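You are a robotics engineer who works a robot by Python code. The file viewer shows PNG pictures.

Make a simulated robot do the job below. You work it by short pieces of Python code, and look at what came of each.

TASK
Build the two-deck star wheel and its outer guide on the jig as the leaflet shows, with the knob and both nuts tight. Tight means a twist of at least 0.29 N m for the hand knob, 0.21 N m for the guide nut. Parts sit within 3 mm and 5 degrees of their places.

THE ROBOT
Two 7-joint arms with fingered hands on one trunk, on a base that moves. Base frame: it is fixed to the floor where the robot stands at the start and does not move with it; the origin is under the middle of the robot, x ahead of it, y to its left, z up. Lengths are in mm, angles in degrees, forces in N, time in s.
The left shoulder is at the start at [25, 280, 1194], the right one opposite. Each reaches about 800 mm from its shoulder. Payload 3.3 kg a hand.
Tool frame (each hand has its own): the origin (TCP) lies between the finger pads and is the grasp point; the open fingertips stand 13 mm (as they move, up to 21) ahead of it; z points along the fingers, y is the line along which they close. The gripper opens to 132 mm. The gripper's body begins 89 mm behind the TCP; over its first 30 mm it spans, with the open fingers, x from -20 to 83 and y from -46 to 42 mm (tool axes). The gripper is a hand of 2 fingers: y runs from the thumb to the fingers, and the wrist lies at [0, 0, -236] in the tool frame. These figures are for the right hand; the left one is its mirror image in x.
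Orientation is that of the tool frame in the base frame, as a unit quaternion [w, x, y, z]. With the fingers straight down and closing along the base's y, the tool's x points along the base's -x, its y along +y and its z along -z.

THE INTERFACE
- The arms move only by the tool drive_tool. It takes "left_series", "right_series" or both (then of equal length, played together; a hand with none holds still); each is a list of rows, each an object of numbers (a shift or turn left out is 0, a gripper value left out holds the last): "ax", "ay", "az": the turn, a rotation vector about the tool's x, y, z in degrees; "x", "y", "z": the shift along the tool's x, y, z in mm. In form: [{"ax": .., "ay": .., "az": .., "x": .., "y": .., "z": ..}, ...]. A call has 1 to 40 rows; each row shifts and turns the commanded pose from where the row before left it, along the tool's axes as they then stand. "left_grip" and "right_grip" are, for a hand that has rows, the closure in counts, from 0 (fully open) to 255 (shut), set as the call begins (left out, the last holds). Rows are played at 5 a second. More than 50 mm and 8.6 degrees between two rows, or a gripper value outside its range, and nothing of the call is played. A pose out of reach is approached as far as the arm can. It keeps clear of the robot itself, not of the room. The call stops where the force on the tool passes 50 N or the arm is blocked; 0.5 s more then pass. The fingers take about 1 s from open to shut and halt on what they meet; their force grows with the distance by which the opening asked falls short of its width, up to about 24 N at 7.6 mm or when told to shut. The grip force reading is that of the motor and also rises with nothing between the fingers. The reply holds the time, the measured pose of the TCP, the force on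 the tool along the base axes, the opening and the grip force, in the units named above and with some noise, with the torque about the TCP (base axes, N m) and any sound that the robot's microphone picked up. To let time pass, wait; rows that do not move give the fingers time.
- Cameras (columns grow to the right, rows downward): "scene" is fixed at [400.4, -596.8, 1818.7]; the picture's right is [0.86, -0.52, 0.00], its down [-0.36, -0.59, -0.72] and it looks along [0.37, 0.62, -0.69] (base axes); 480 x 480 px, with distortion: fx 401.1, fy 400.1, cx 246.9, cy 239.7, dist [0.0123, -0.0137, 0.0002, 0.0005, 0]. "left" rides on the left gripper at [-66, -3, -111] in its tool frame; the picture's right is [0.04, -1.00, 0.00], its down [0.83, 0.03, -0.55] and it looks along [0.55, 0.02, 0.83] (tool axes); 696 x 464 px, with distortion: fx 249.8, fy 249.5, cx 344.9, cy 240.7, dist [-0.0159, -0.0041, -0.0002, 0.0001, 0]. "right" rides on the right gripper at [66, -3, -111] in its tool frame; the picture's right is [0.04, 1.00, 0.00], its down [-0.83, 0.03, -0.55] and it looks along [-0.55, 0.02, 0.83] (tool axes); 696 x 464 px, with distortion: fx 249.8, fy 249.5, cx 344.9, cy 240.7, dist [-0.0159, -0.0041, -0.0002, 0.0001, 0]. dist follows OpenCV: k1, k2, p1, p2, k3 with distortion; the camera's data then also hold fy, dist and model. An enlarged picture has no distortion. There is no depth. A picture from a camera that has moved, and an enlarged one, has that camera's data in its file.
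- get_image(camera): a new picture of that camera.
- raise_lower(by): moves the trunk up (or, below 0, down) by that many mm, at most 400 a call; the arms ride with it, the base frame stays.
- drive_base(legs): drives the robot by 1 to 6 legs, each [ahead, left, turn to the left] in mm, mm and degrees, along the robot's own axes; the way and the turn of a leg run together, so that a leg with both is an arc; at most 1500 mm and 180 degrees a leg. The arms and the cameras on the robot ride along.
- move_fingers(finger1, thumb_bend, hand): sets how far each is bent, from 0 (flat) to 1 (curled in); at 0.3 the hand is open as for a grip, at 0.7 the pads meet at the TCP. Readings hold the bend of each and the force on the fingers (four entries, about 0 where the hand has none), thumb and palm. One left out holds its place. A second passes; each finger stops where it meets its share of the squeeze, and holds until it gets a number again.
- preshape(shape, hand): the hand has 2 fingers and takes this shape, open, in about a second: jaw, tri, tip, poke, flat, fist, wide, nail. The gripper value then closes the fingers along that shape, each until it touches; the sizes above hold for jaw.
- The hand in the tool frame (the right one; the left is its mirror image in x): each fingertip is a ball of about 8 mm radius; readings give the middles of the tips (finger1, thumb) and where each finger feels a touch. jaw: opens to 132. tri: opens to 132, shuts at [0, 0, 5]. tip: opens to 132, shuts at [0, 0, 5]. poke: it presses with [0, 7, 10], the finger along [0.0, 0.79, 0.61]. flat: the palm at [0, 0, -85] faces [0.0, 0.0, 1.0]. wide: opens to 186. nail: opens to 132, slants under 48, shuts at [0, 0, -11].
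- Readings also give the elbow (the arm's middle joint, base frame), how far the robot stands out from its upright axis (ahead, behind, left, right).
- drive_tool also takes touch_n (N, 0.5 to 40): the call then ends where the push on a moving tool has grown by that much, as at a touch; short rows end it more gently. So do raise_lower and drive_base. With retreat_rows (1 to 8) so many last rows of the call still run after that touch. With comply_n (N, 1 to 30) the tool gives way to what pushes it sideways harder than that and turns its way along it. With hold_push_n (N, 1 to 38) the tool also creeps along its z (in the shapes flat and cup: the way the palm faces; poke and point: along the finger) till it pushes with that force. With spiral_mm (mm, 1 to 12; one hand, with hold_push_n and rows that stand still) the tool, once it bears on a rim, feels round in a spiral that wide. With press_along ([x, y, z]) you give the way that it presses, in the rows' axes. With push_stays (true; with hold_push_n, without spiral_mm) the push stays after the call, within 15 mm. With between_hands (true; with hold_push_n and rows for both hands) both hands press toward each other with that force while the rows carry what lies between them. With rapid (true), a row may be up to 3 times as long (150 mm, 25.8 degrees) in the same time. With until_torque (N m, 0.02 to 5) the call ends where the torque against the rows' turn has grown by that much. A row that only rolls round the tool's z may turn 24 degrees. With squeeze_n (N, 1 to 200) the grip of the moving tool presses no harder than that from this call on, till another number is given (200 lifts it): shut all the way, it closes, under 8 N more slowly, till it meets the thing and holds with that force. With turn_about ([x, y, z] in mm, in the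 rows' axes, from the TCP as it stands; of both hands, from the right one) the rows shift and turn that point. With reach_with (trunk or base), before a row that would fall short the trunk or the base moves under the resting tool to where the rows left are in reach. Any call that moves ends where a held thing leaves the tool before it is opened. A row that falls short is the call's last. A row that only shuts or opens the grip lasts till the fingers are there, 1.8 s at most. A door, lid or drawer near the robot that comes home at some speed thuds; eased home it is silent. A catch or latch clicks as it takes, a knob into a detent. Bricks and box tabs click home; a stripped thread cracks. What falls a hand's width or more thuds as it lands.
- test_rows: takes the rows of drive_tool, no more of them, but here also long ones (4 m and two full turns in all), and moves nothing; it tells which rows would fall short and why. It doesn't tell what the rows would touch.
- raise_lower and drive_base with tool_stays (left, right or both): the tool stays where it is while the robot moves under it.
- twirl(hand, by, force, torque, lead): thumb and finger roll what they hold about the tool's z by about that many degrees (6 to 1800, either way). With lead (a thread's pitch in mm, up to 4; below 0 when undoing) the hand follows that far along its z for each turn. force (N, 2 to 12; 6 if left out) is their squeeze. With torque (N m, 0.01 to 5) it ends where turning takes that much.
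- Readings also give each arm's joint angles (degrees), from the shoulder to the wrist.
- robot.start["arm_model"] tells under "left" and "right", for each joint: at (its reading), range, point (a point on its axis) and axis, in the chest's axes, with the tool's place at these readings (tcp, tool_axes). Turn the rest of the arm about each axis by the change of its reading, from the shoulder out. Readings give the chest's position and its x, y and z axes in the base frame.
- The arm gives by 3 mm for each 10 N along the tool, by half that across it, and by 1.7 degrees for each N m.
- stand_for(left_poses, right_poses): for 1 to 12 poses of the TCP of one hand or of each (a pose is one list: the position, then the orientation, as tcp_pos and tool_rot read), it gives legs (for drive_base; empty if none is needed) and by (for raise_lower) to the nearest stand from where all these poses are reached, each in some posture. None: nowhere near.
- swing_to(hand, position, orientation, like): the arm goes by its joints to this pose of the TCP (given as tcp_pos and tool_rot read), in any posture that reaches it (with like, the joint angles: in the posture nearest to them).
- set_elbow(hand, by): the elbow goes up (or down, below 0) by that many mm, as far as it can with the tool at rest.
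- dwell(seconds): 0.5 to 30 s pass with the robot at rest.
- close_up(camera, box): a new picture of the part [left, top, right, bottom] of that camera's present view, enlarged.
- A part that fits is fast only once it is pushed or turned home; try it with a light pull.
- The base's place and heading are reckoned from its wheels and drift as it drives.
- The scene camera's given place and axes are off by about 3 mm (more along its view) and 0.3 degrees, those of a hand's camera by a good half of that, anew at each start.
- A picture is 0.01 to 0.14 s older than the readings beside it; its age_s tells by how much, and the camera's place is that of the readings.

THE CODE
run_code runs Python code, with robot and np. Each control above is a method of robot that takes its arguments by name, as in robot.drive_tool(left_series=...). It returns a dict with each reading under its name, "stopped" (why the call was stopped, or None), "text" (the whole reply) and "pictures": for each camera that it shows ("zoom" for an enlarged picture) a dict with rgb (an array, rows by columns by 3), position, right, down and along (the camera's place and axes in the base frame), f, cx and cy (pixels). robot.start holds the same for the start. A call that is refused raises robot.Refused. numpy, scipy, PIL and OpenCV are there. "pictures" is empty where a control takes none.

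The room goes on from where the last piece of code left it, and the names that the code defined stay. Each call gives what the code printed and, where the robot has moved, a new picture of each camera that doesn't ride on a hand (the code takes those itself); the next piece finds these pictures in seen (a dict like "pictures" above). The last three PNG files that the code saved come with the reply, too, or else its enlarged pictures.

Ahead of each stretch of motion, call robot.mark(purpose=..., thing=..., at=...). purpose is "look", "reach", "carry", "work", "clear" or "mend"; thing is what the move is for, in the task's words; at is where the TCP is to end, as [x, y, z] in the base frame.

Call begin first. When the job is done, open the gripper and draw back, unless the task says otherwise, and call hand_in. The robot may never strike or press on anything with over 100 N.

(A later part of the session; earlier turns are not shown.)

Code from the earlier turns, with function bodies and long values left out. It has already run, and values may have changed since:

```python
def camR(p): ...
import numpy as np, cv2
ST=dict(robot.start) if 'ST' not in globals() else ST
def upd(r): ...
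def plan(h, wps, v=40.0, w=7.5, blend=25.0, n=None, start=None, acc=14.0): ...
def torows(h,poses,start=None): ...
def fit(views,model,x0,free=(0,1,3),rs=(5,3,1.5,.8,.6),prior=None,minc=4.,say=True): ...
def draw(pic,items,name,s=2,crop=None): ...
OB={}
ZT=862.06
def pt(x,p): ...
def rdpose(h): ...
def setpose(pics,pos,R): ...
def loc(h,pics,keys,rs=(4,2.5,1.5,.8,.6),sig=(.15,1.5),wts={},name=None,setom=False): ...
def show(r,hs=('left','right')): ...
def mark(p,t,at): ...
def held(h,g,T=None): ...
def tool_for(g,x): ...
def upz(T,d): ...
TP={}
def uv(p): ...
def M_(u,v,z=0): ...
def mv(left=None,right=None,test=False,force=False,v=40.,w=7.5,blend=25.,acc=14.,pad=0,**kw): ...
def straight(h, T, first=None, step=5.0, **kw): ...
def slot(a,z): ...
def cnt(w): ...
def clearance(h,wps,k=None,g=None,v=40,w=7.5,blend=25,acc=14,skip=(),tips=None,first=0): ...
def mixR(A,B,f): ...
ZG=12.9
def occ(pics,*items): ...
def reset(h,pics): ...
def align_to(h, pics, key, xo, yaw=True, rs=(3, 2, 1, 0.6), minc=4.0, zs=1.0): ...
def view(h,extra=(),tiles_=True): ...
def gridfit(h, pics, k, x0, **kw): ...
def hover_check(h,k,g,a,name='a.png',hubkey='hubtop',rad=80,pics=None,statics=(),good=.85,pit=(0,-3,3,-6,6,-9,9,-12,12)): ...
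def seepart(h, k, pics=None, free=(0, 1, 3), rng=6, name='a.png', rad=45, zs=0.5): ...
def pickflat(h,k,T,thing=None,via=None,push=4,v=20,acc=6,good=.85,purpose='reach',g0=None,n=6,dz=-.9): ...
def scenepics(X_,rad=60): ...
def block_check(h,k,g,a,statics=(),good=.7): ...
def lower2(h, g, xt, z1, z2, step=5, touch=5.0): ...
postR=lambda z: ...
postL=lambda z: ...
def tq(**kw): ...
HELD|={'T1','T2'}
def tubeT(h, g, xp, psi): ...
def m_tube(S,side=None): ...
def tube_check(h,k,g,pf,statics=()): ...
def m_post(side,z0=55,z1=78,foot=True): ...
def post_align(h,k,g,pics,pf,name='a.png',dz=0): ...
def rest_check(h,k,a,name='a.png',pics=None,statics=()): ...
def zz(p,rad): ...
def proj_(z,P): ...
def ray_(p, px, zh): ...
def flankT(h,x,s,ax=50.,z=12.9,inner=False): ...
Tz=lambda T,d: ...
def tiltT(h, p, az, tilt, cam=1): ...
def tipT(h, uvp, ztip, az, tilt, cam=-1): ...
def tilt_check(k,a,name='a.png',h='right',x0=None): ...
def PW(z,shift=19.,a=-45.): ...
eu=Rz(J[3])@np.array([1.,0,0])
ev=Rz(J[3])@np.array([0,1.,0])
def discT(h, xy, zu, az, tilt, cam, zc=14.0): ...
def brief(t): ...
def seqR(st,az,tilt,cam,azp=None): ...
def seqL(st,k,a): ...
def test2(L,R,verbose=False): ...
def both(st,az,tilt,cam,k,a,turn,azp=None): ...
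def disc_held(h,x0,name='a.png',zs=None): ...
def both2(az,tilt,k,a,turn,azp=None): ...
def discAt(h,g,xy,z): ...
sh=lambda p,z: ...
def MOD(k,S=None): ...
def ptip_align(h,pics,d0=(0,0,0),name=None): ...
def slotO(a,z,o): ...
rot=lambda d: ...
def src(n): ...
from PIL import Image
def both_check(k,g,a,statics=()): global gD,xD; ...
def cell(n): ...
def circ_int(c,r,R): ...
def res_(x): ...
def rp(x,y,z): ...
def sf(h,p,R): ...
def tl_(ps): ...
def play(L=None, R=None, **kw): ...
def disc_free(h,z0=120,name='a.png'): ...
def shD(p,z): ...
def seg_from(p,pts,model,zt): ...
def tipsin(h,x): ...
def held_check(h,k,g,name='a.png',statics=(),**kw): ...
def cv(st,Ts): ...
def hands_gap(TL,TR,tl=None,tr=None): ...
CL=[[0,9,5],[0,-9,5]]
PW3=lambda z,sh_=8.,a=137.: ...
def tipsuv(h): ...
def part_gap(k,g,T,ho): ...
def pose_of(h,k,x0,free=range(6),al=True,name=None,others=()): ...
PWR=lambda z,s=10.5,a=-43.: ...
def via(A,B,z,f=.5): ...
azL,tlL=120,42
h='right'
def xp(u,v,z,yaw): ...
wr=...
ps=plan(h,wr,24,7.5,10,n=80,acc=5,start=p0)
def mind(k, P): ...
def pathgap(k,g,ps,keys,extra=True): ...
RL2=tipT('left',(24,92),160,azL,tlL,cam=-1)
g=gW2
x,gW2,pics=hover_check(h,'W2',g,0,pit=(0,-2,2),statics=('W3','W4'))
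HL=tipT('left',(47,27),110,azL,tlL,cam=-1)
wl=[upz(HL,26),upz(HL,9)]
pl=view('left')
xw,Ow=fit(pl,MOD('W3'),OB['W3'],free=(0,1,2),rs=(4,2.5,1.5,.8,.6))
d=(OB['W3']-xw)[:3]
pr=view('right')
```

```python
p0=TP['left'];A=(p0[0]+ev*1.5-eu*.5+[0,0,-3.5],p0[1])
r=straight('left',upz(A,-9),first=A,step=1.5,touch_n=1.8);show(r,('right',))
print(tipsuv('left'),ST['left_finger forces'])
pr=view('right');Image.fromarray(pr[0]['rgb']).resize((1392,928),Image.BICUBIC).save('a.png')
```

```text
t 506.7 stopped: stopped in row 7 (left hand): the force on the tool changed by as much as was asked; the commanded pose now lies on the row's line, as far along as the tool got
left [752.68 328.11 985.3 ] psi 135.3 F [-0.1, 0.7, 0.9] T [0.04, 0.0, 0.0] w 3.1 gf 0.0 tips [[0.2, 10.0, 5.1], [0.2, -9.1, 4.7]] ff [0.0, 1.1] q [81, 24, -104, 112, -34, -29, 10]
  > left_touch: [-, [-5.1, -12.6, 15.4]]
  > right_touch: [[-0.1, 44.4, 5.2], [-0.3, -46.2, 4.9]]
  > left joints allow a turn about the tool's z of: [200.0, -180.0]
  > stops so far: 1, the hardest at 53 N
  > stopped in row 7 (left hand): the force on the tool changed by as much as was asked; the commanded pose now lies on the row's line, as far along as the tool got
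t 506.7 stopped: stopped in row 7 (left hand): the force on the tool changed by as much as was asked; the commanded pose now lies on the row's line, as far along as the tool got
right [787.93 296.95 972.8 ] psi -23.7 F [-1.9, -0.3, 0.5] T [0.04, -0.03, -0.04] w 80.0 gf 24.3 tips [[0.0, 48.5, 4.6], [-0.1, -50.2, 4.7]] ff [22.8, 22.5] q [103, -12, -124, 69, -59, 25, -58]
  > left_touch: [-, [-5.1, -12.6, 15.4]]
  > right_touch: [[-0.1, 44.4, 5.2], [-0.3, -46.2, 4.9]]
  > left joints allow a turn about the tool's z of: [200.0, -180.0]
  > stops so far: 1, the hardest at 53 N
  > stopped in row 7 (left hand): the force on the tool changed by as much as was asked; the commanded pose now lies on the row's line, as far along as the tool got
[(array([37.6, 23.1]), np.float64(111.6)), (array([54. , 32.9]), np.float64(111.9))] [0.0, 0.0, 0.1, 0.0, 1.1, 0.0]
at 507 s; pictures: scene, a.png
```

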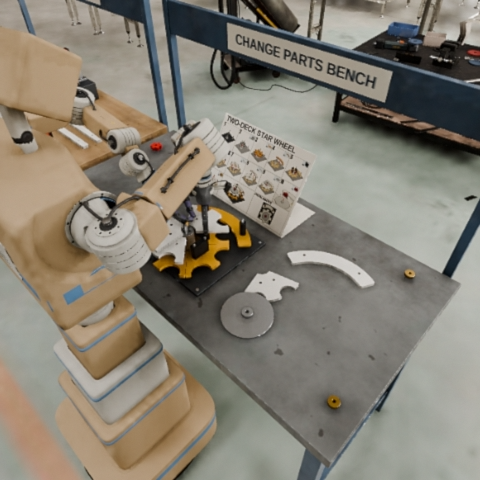

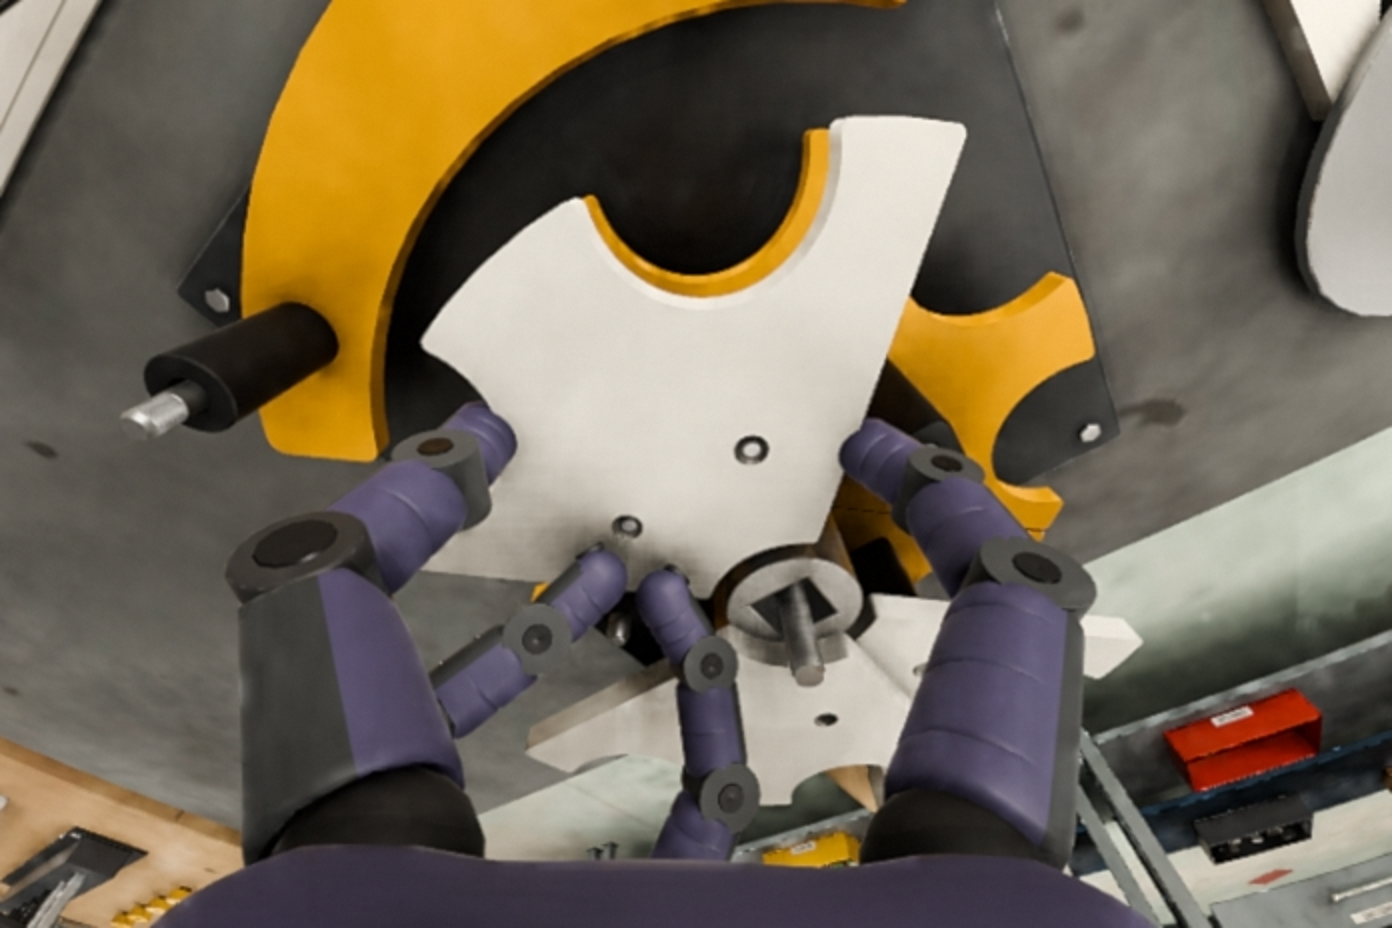

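```python
TP['right']=rdpose('right');A=upz(TP['left'],-.6)
mark('clear','white segment',upz(TP['right'],40)[0])
r=play([A]*4,[TP['right']]*4,right_grip=cnt(96));HELD.discard('W2');print(ST['left_finger forces'])
x=tilt_check('W2',0,h='right')
```

```text
t 508.4 stopped: None
left [752.68 328.01 985.1 ] psi 135.3 F [-0.2, 0.2, 1.1] T [0.03, 0.06, 0.0] w 3.9 gf 0.0 tips [[0.2, 10.0, 5.1], [0.2, -9.1, 4.7]] ff [0.0, 0.9] q [81, 24, -104, 113, -34, -29, 10]
right [788.12 296.85 972.9 ] psi -23.7 F [-1.3, 0.5, 0.4] T [-0.01, 0.0, 0.0] w 95.6 gf 0.1 tips [[0.2, 55.5, 5.2], [0.1, -56.2, 5.5]] ff [0.1, 0.0] q [103, -12, -124, 69, -59, 25, -58]
  > left_mean force: [0.03, -0.19, 0.82]
  > left_touch: [-, [-4.9, -11.9, 14.6]]
  > right_mean force: [0.13, 0.46, -0.07]
  > left joints allow a turn about the tool's z of: [200.0, -180.0]
  > right joints allow a turn about the tool's z of: [240.0, -80.0]
  > stops so far: 1, the hardest at 53 N
[0.0, 0.0, 0.1, 0.0, 0.9, 0.1]
inl 138
holes (radial, across, height): [-0.78  0.56 99.36] [-0.83  0.56 99.48] pitch 0.3 roll -0.2
at 508 s; pictures: scene, a.png
```

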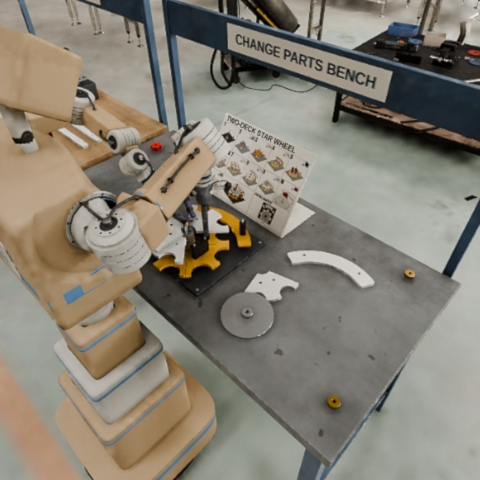

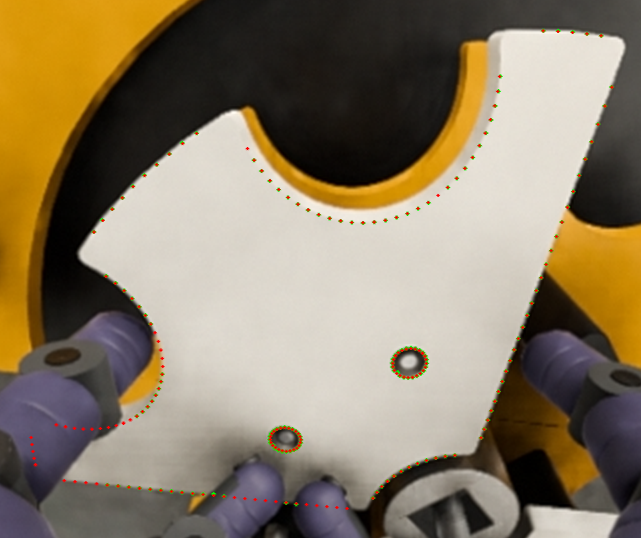

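```python
h='right';TP[h]=rdpose(h);p0=TP[h];T1=flankT(h,OB['W1'],-1,ax=43,z=ZG)
wr=[upz(p0,44),(M_(76,-110,162),mixR(p0[1],T1[1],.4)),(M_(74,-235,110),mixR(p0[1],T1[1],.9)),upz(T1,44)]
ps=plan(h,wr,32,8,16,n=50,acc=7,start=p0)
print(min(hands_gap(TP['left'],T_) for T_ in ps),[(round(np.linalg.norm(p[:2]-p0[0][:2]),1),round(p[2]-ZT)) for p,R in ps[:14:2]])
c_=clearance(h,wr,first=10,blend=16);ok=tq(right=wr+[T1],v=32,w=8,acc=7);print(ok)
assert c_>10 and ok[0]
mark('reach','white segment',T1[0]);z0=rdpose('left')[0].copy()
r=mv(right=wr,v=32,w=8,acc=7,blend=16);show(r,('left',));print(rdpose('left')[0]-z0,ST['left_finger forces'])
pics=seepart(h,'W1',rad=130)
pl=view('left');Image.fromarray(pl[0]['rgb'][::-1,::-1]).resize((1392,928),Image.BICUBIC).save('b.png')
```

```text
25.655111747768785 [(np.float64(0.0), 111), (np.float64(0.0), 117), (np.float64(0.0), 127), (np.float64(0.0), 142), (np.float64(4.5), 155), (np.float64(18.0), 156), (np.float64(32.6), 157)]
clearance {'fingers': (32.4, 'W2', 10)}
(True, '23 rows; every row is in reach')
22 rows t 513.3 stopped: None
right [859.53  44.06 921.  ] psi -144.1 F [0.0, -0.2, -0.3] T [-0.01, -0.03, -0.02] w 95.6 gf 0.1 tips [[0.2, 55.5, 5.2], [0.1, -56.2, 5.5]] ff [0.0, 0.1] q [92, 35, -116, 87, -65, 3, 32]
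  > left_touch: [-, [-4.8, -12.1, 14.5]]
  > right joints allow a turn about the tool's z of: [150.0, -210.0]
  > stops so far: 1, the hardest at 53 N
t 513.3 stopped: None
left [752.25 326.62 983.5 ] psi 135.2 F [0.3, -0.5, 1.6] T [0.0, 0.01, -0.01] w 3.5 gf 0.1 tips [[0.2, 10.0, 5.1], [0.2, -9.1, 4.7]] ff [0.0, 1.1] q [81, 24, -104, 112, -34, -29, 10]
  > left_touch: [-, [-4.8, -12.1, 14.5]]
  > right joints allow a turn about the tool's z of: [150.0, -210.0]
  > stops so far: 1, the hardest at 53 N
[-0.43 -1.39 -1.6 ] [0.0, 0.0, 0.0, 0.0, 1.1, 0.0]
W1 [ 886.08  111.23  862.86 -105.92    0.      0.  ] inl 164/196 moved [ 0.82 -0.32  0.8  -0.69  0.    0.  ]
at 513 s; pictures: scene, a.png, b.png
```

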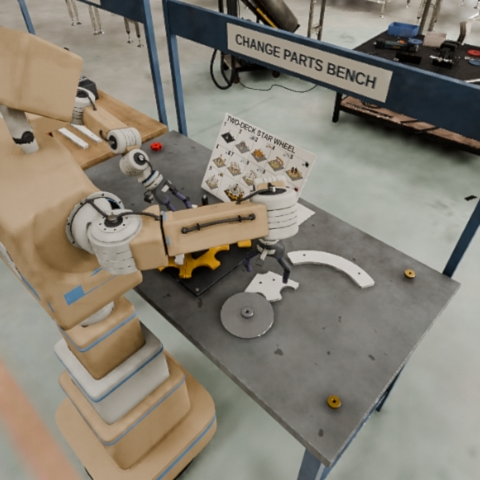

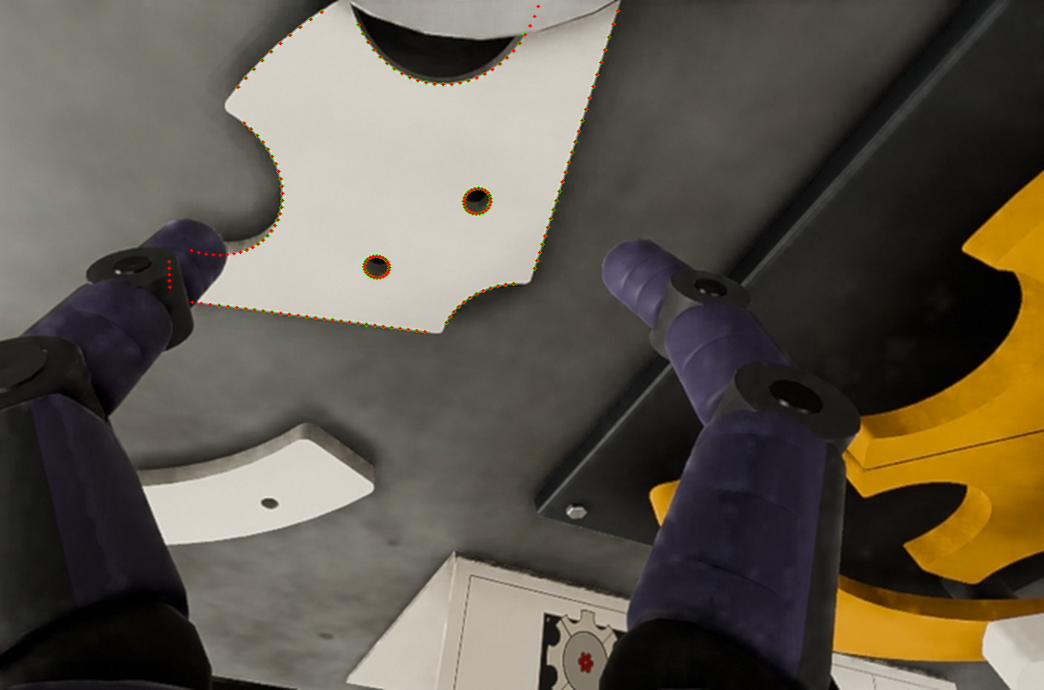

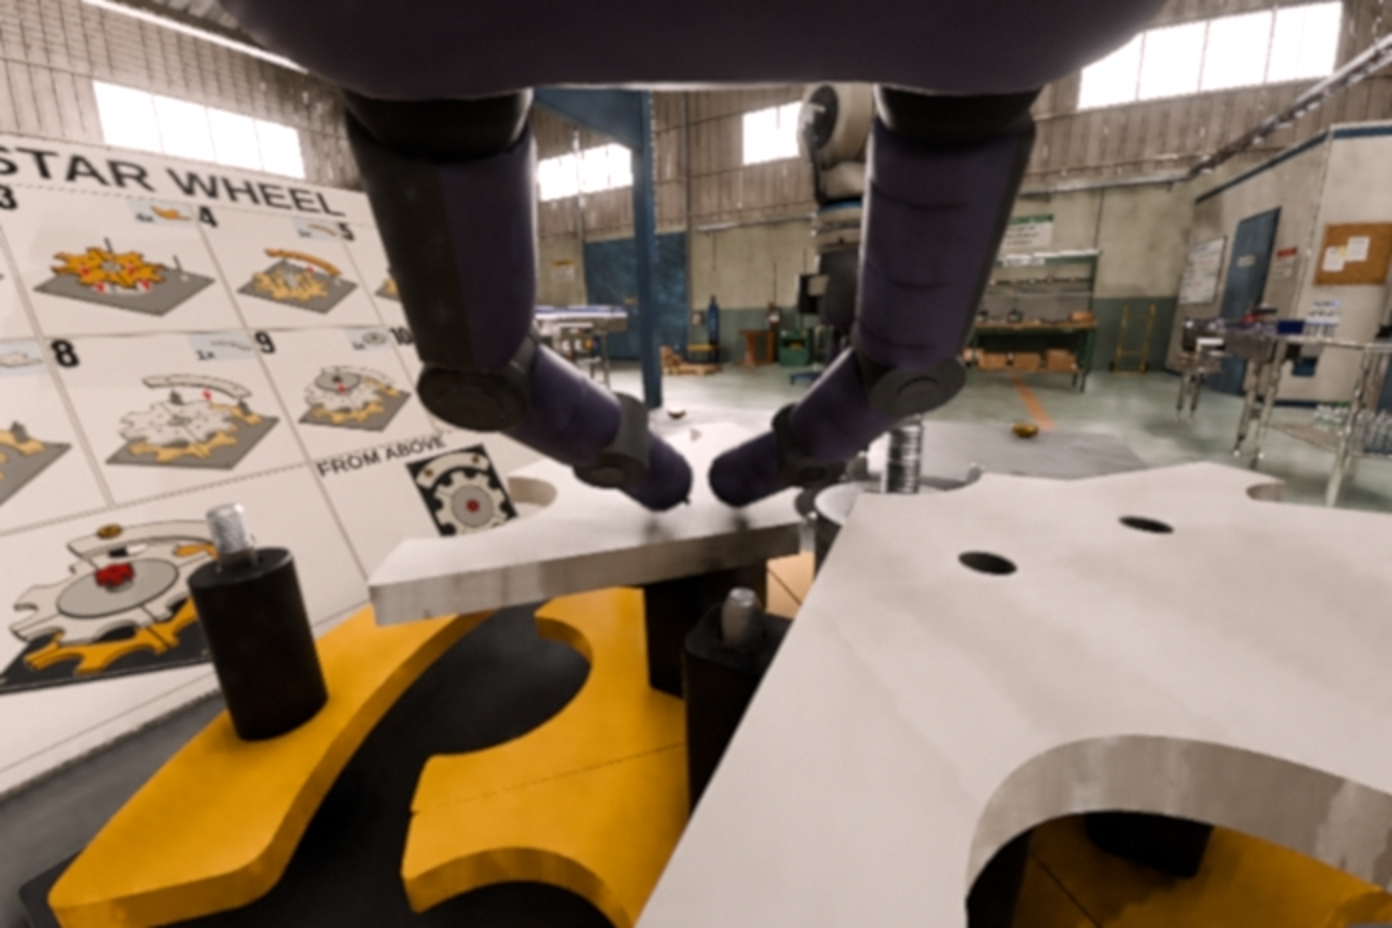

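```python
T1=flankT(h,OB['W1'],-1,ax=43,z=ZG)
x,gW1,pics=pickflat(h,'W1',T1,thing='white segment',via=[upz(T1,20)],v=12,acc=4,g0=cnt(108));tipsin(h,x);print(ST['left_finger forces'])
g=gW1;P=MOD('W1')[0];dc=OB['disc'][:2]
for d in[(20,10),(28,12),(34,10),(30,20)]:
    xx=x.copy();xx[:3]+=eu*d[0]+ev*d[1];Q=np.array([pt(xx,p) for p in P]);print(d,(np.linalg.norm(Q[:,:2]-dc,axis=1).min()-75.7).round(1))
```

```text
7 rows t 515.1 stopped: None
right [860.94  44.53 873.4 ] psi -144.5 F [1.2, -0.3, 1.9] T [0.1, 0.09, 0.0] w 105.8 gf 0.1 tips [[0.5, 61.6, 4.5], [0.5, -61.6, 5.2]] ff [2.2, 0.0] q [86, 32, -118, 81, -60, 0, 30]
  > left_touch: [-, [-5.4, -12.2, 14.4]]
  > right_touch: [[0.8, 65.7, 13.7], -]
  > right joints allow a turn about the tool's z of: [150.0, -210.0]
  > stops so far: 1, the hardest at 53 N
t 517.3 stopped: None
right [859.14  44.57 873.6 ] psi -144.5 F [0.1, 0.5, 4.3] T [0.21, 0.15, -0.01] w 81.7 gf 24.2 tips [[0.0, 48.5, 4.8], [-0.5, -49.3, 5.2]] ff [25.9, 21.5] q [86, 32, -117, 81, -60, 1, 30]
  > left_mean force: [-0.26, 0.0, 1.11]
  > left_touch: [-, [-4.6, -12.2, 14.9]]
  > right_mean force: [-0.58, 0.76, 4.72]
  > right_touch: [[1.0, 46.3, 6.9], [-0.3, -44.2, 4.6]]
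  > right joints allow a turn about the tool's z of: [150.0, -210.0]
  > stops so far: 1, the hardest at 53 N
fit [ 886.26  110.06  861.82 -105.93    0.02   -0.06] inl 130/145 start (0, 0, 0, 0) above bench -0.24 origin in tool [-60.08  37.3   12.92]
TCP over the underside 12.7
tips in part [ 40.  -46.2   7.9] [100.6  30.5   7.5] COM off the grip line -1.4
[0.1, 0.1, 0.0, 0.0, 1.1, 0.1]
(20, 10) 4.1
(28, 12) 11.5
(34, 10) 15.1
(30, 20) 18.2
at 517 s; pictures: scene, a.png
```

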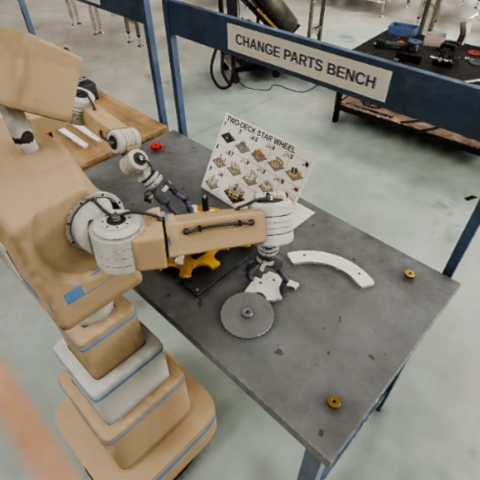

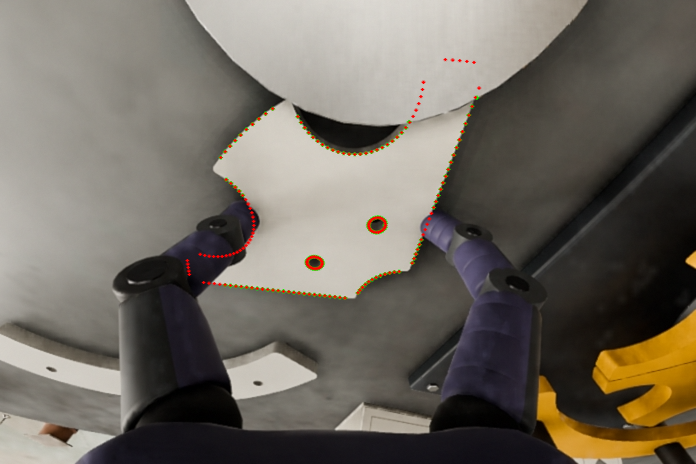

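```python
p0=TP[h];A=(p0[0]+eu*30+ev*12+[0,0,2.2],p0[1])
mark('carry','white segment',tool_for(g,PWR(110))[0])
r=play(None,[(p0[0]+eu*1.5+ev*.6+[0,0,1.4],p0[1])]+[(p0[0]+(A[0]-p0[0])*[f,f,0]+[0,0,1.8+.4*f],p0[1]) for f in(.2,.42,.65,.86,1)])
x,gW1,pics=held_check(h,'W1',g,yaws=(0,-2,2));print(ST['left_finger forces'])
sp=scenepics([pt(OB['disc'],[0,0,5])],110);xd=OB['disc'].copy();xd[2]=ZT;xd[4:]=0
xd,Od=fit(sp,MOD('disc'),xd,free=(0,1),rs=(8,5,3,1.5,.8),minc=2.);print(uv(xd[:3]),xd-OB['disc']);draw(sp[0],[(MOD('disc'),xd,Od[0])],'b.png',s=2)
```

```text
t 519.6 stopped: None
left [752.16 326.72 983.4 ] psi 135.2 F [-0.2, 1.1, 2.0] T [0.0, -0.04, -0.01] w 3.6 gf 0.1 tips [[0.2, 10.0, 5.1], [-0.2, -9.9, 5.4]] ff [0.0, 1.9] q [81, 24, -104, 113, -34, -29, 10]
right [883.32  66.46 876.3 ] psi -144.5 F [-0.7, -0.5, -1.2] T [0.01, 0.0, -0.03] w 81.7 gf 24.0 tips [[0.0, 48.5, 4.8], [-0.5, -49.3, 5.2]] ff [21.2, 21.7] q [86, 26, -117, 71, -61, 5, 27]
  > left_touch: [-, [-5.2, -11.9, 15.2]]
  > right_touch: [[1.4, 44.1, 4.6], [-0.3, -45.5, 5.3]]
  > right joints allow a turn about the tool's z of: [160.0, -210.0]
  > stops so far: 1, the hardest at 53 N
fit [ 910.92  131.    863.15 -105.8    -0.52    0.16] inl 143/157 start (0, 0, 0, 0) above bench 1.09 origin in tool [-59.96  37.31  13.24]
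tips in part [ 39.9 -46.2   8. ] [100.6  30.5   7.5] COM off the grip line -1.4
[0.0, 0.1, 0.1, 0.0, 1.9, 0.0]
fit [758.34 -19.53 862.06   0.     0.     0.  ] n 150/150 inl 118 med 0.114
[ -42.12 -305.52] [ 3.76 -0.56 -5.45  0.    2.51 -4.12]
at 520 s; pictures: scene, a.png, b.png
```

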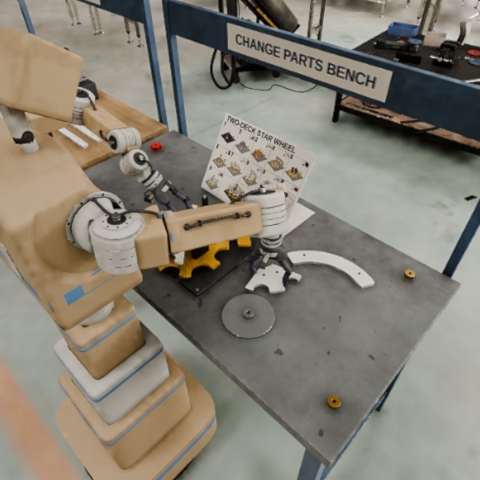

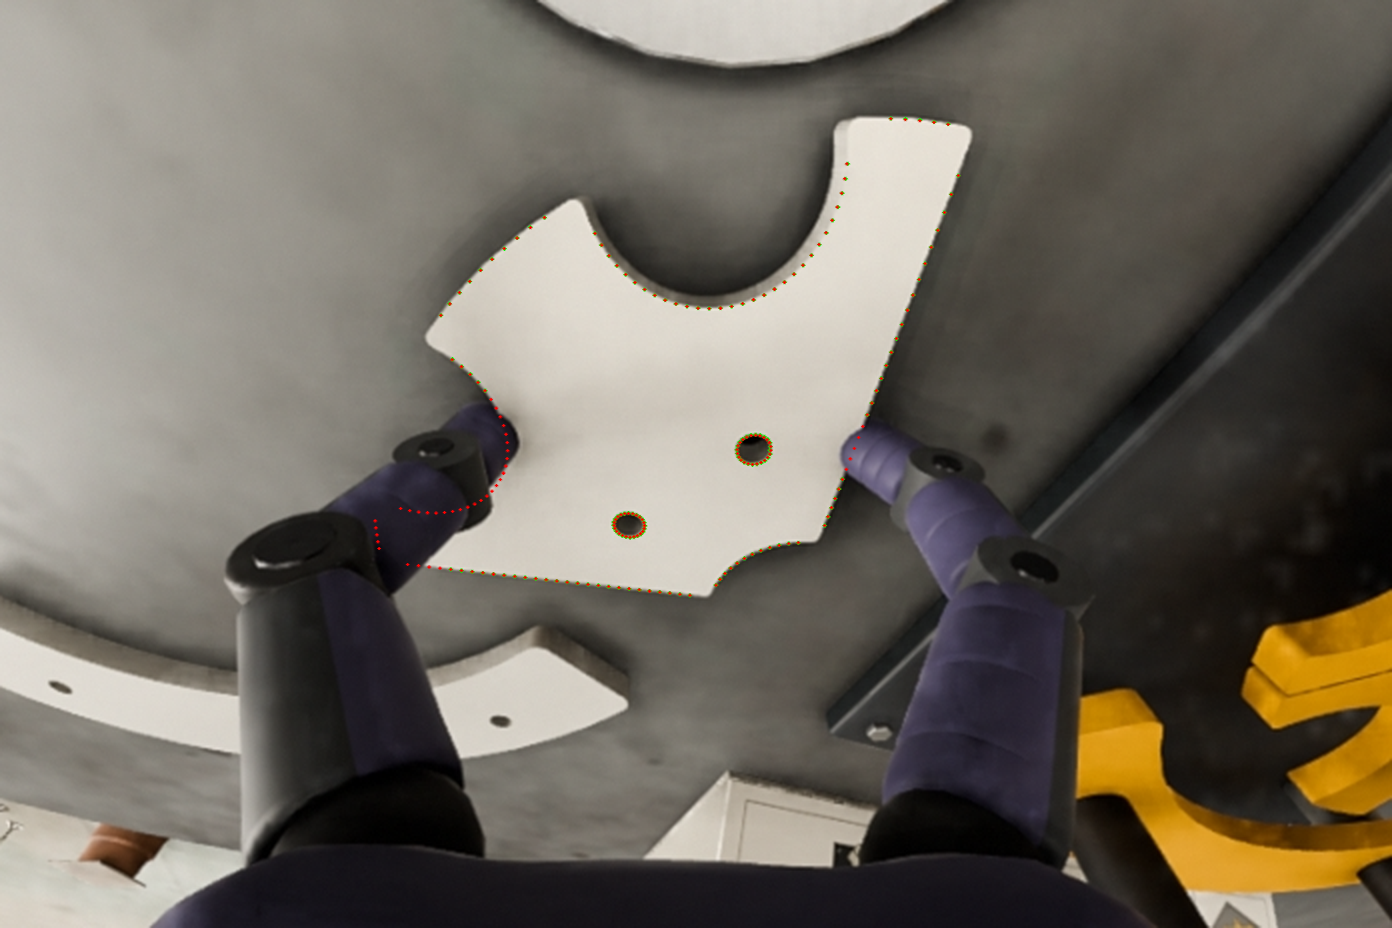

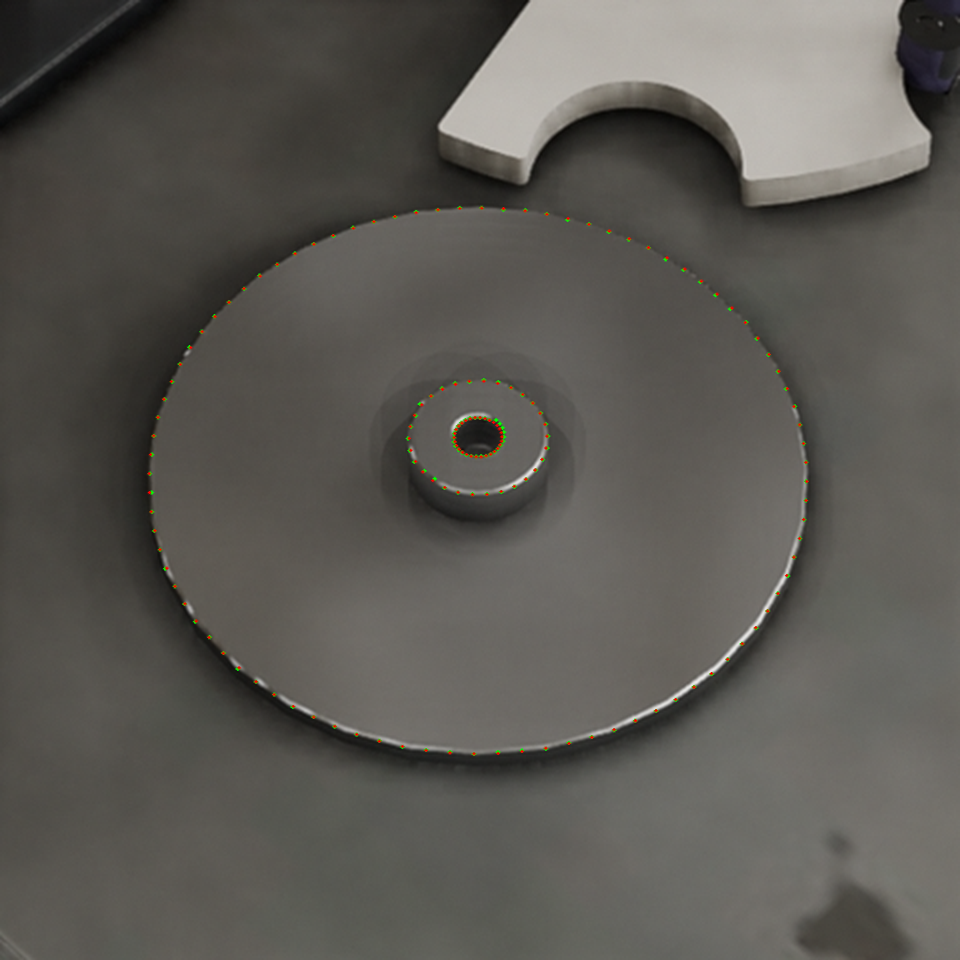

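```python
OB['disc']=xd.copy();g=gW1;p0=TP[h];HELD.add('W1')
Th=tool_for(g,PWR(121,2));Th=(Th[0]-ev*5,Th[1])
wr=[upz(p0,40),(M_(85,-245,110),mixR(p0[1],Th[1],.25)),(M_(55,-165,156),mixR(p0[1],Th[1],.8)),(Th[0]-ev*30+eu*5+[0,0,14],Th[1]),Th]
ps=plan(h,wr,28,7.5,25,n=70,acc=6,start=p0)
c_=clearance(h,wr,'W1',g,first=6);pathgap('W1',g,ps,['GY','W2','W3','W4','Y2','Y3'])
TP['left']=(rdpose('left')[0]+[2.4,1,0],rdpose('left')[1]);m_=min(part_gap('W1',g,T_,'left') for T_ in ps);print(m_,part_gap('W1',g,tool_for(g,PWR(110)),'left'));ok=tq(right=wr,v=28,acc=6);print(ok)
assert c_>7 and m_>8 and ok[0]
r=mv(right=wr,v=28,acc=6);show(r,('left',))
pics=view(h);reset(h,pics);occ(pics)
x,gW1,Oy=gridfit(h,pics,'W1',held(h,g),dy=(0,-2,2),pit=(0,-2,2,-4,4),good=.85)
occ(pics,('W1',x),('W4',OB['W4']),('W3',OB['W3']),('W2',OB['W2']));yh,Oh_=align_to(h,pics,'hubtop',OB['hub']);x=held(h,gW1);print(x-PWR(110),yh)
draw(pics[0],[(MOD('W1'),x),(MOD('hubtop'),OB['hub']),(MOD('W2'),OB['W2']),(MOD('W3'),OB['W3']),(MOD('W4'),OB['W4'])],'a.png',s=2)
pl=view('left');Image.fromarray(pl[0]['rgb'][::-1,::-1]).resize((1392,928),Image.BICUBIC).save('b.png')
```

```text
clearance {'fingers': (13.9, 'W2', 59), 'part': (11.0, 'W2', 59)}
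{'GY': (73.1, 16), 'W2': (11.0, 69), 'W3': (38.6, 69), 'W4': (30.9, 69), 'Y2': (71.0, 69), 'Y3': (71.0, 69)}
19.003423885649152 6.343555157830817
(True, '19 rows; every row is in reach')
19 rows t 524.5 stopped: None
right [779.65 242.12 994.6 ] psi -66.6 F [0.1, -0.5, -1.1] T [0.01, 0.03, 0.01] w 81.7 gf 24.2 tips [[0.0, 48.5, 4.8], [-0.5, -49.3, 5.2]] ff [21.1, 21.5] q [103, 4, -114, 88, -67, 13, -13]
  > right_touch: [[0.9, 44.4, 5.0], [0.2, -45.4, 4.4]]
  > right joints allow a turn about the tool's z of: [190.0, -170.0]
  > stops so far: 1, the hardest at 53 N
t 524.5 stopped: None
left [752.88 327.91 983.7 ] psi 135.3 F [0.4, 0.1, 0.6] T [0.02, -0.01, -0.04] w 5.2 gf 0.0 tips [[0.2, 10.0, 5.1], [-0.2, -11.3, 4.1]] ff [0.2, 0.3] q [81, 24, -104, 112, -34, -29, 10]
  > right_touch: [[0.9, 44.4, 5.0], [0.2, -45.4, 4.4]]
  > right joints allow a turn about the tool's z of: [190.0, -170.0]
  > stops so far: 1, the hardest at 53 N
fit [720.48 282.   982.36 -27.82  -0.06   0.09] inl 131/152 start (0, 0, 0, 0) above bench 120.30 origin in tool [-59.79  37.44  13.4 ]
fit [718.65 285.14 894.31  15.97   0.     0.  ] n 64/200 inl 45 med 0.099
  shift [-0.35  0.96 -2.25]
[11.15 -7.97  8.05 -0.42 -0.06  0.09] 15.965407647533576
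at 524 s; pictures: scene, a.png, b.png
```

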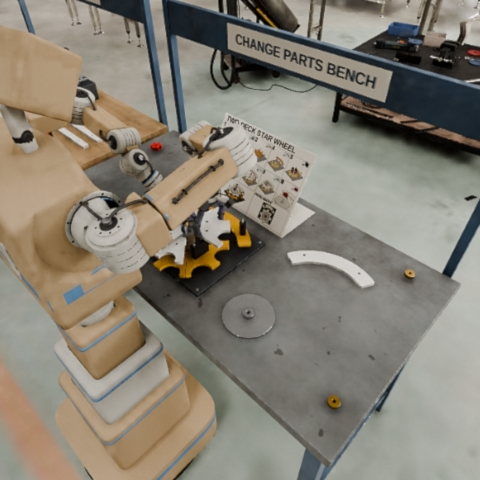

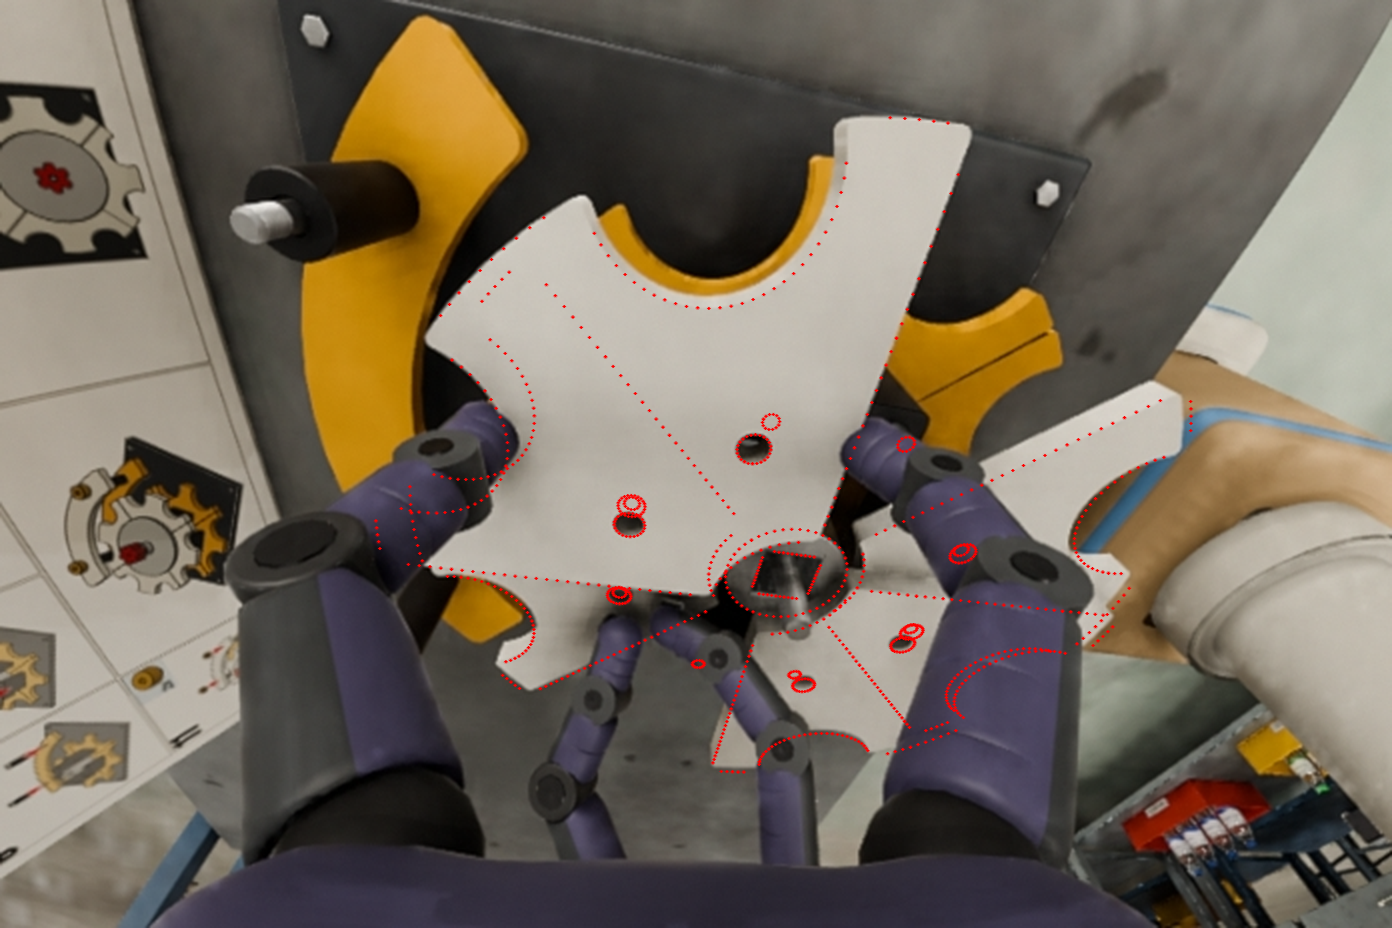

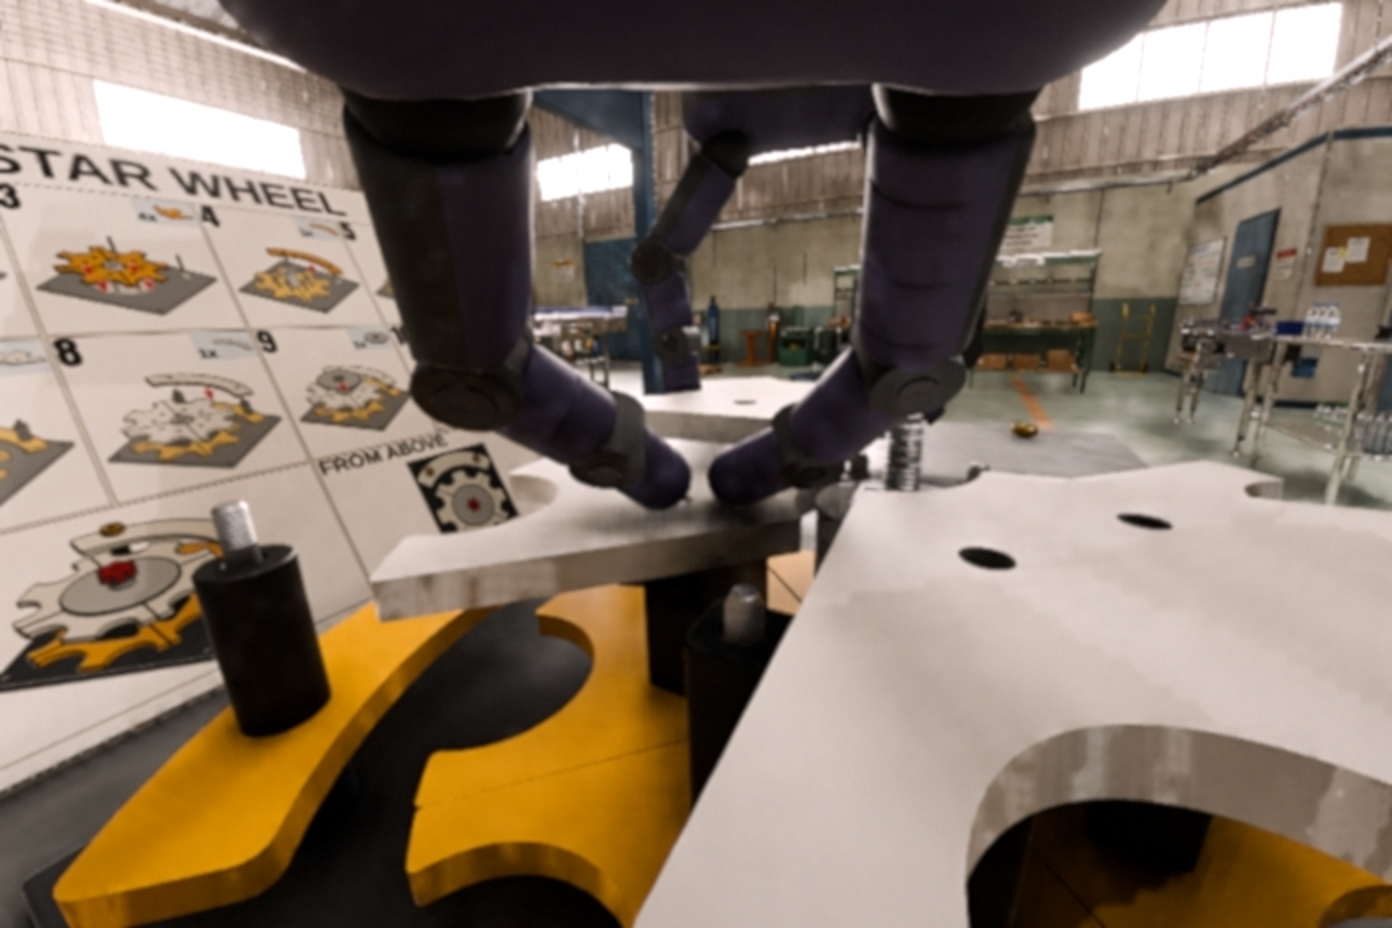

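```python
def align_all(h,pics,keys,held_=(),name=None,sig=(.3,3.)):
    reset(h,pics);occ(pics,*held_);O=loc(h,pics,keys,rs=(3,2,1.2,.8,.6),sig=sig,name=name);return O
_occ_items=[('W1',held(h,gW1))]
O=align_all(h,pics,['W3','W4','W2','GY','ptips','plate'],_occ_items,name='a.png')
x=held(h,gW1);print(x-PWR(110))
```

```text
loc right [780.7  240.19 995.8 ] psi -66.59 lean [-0.19  0.78] | -readings [ 2.08 -1.67  0.63] [0.16 0.03 0.01] | -planned [ 2.08 -1.67  0.63] | {'W3': (83, 0.12), 'W4': (43, 0.18), 'W2': (49, 0.84), 'GY': (88, 0.66), 'ptips': (24, 0.18), 'plate': (130, 0.18)}
[ 13.57 -10.57  11.08  -0.41   0.05   0.22]
at 524 s; pictures: a.png
```

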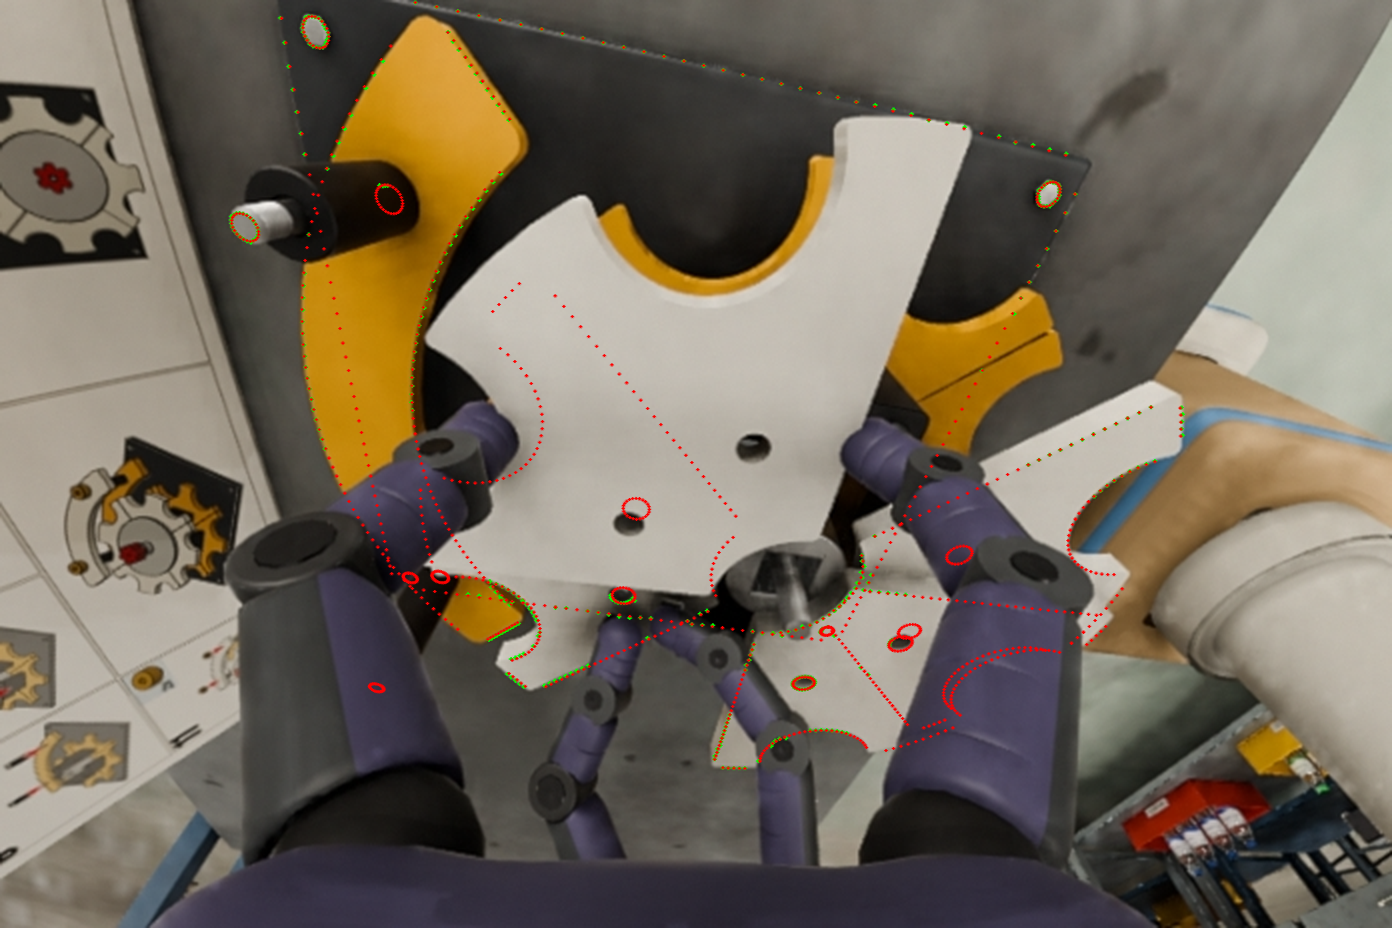

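```python
g=gW1;xt=PWR(110)
A=tool_for(g,PWR(117,8.));B_=tool_for(g,PWR(114.5,10.5));Cc=tool_for(g,PWR(109.3,10.5))
poses=[((TP[h][0]*2+A[0])/3,mixR(TP[h][1],A[1],.4)),((TP[h][0]+2*A[0])/3,mixR(TP[h][1],A[1],.8)),A,B_,upz(B_,-2.6),Cc]
r=upd(robot.drive_tool(right_series=torows(h,poses,start=TP[h]),touch_n=3.));TP[h]=rdpose(h);show(r)
x,gW1,pics=held_check(h,'W1',g,name=None)
O=align_all(h,pics,['W3','W4','W2','GY','ptips','plate'],[('W1',held(h,gW1))],name='a.png');x=held(h,gW1);print(x-xt)
pl=view('left');Image.fromarray(pl[0]['rgb'][::-1,::-1]).resize((1392,928),Image.BICUBIC).save('b.png')
```

```text
t 526.3 stopped: None
left [752.98 327.91 983.9 ] psi 135.3 F [0.6, -0.8, -0.7] T [0.0, 0.05, 0.02] w 5.3 gf 0.1 tips [[0.2, 10.0, 5.1], [-0.2, -11.3, 4.1]] ff [0.4, 0.1] q [81, 24, -104, 112, -34, -29, 10]
right [766.56 252.1  984.6 ] psi -66.1 F [0.4, -0.4, 0.3] T [0.01, -0.02, 0.01] w 81.7 gf 24.0 tips [[0.0, 48.5, 4.8], [-0.5, -49.3, 5.2]] ff [21.0, 21.5] q [102, 2, -114, 88, -66, 12, -12]
  > left_touch: [[-4.8, 8.5, 14.1], -]
  > right_touch: [[1.7, 43.8, 4.2], [0.0, -44.5, 4.6]]
  > right joints allow a turn about the tool's z of: [190.0, -180.0]
  > stops so far: 1, the hardest at 53 N
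fit [706.59 291.99 972.88 -27.27   0.4    0.41] inl 130/153 start (0, 0, 0, 0) above bench 110.82 origin in tool [-59.9   37.43  12.74]
tips in part [ 39.8 -46.2   7.8] [100.6  30.4   7.4] COM off the grip line -1.4
loc right [767.6  251.46 984.92] psi -66.10 lean [-0.3   0.85] | -readings [ 2.45 -0.83 -0.02] [ 0.19  0.08 -0.04] | -planned [ 2.45 -0.83 -0.02] | {'W3': (85, 0.15), 'W4': (41, 0.12), 'W2': (31, 0.69), 'GY': (74, 0.61), 'ptips': (24, 0.07), 'plate': (86, 0.36)}
[0.07 0.31 1.02 0.09 0.56 0.54]
at 526 s; pictures: scene, a.png, b.png
```

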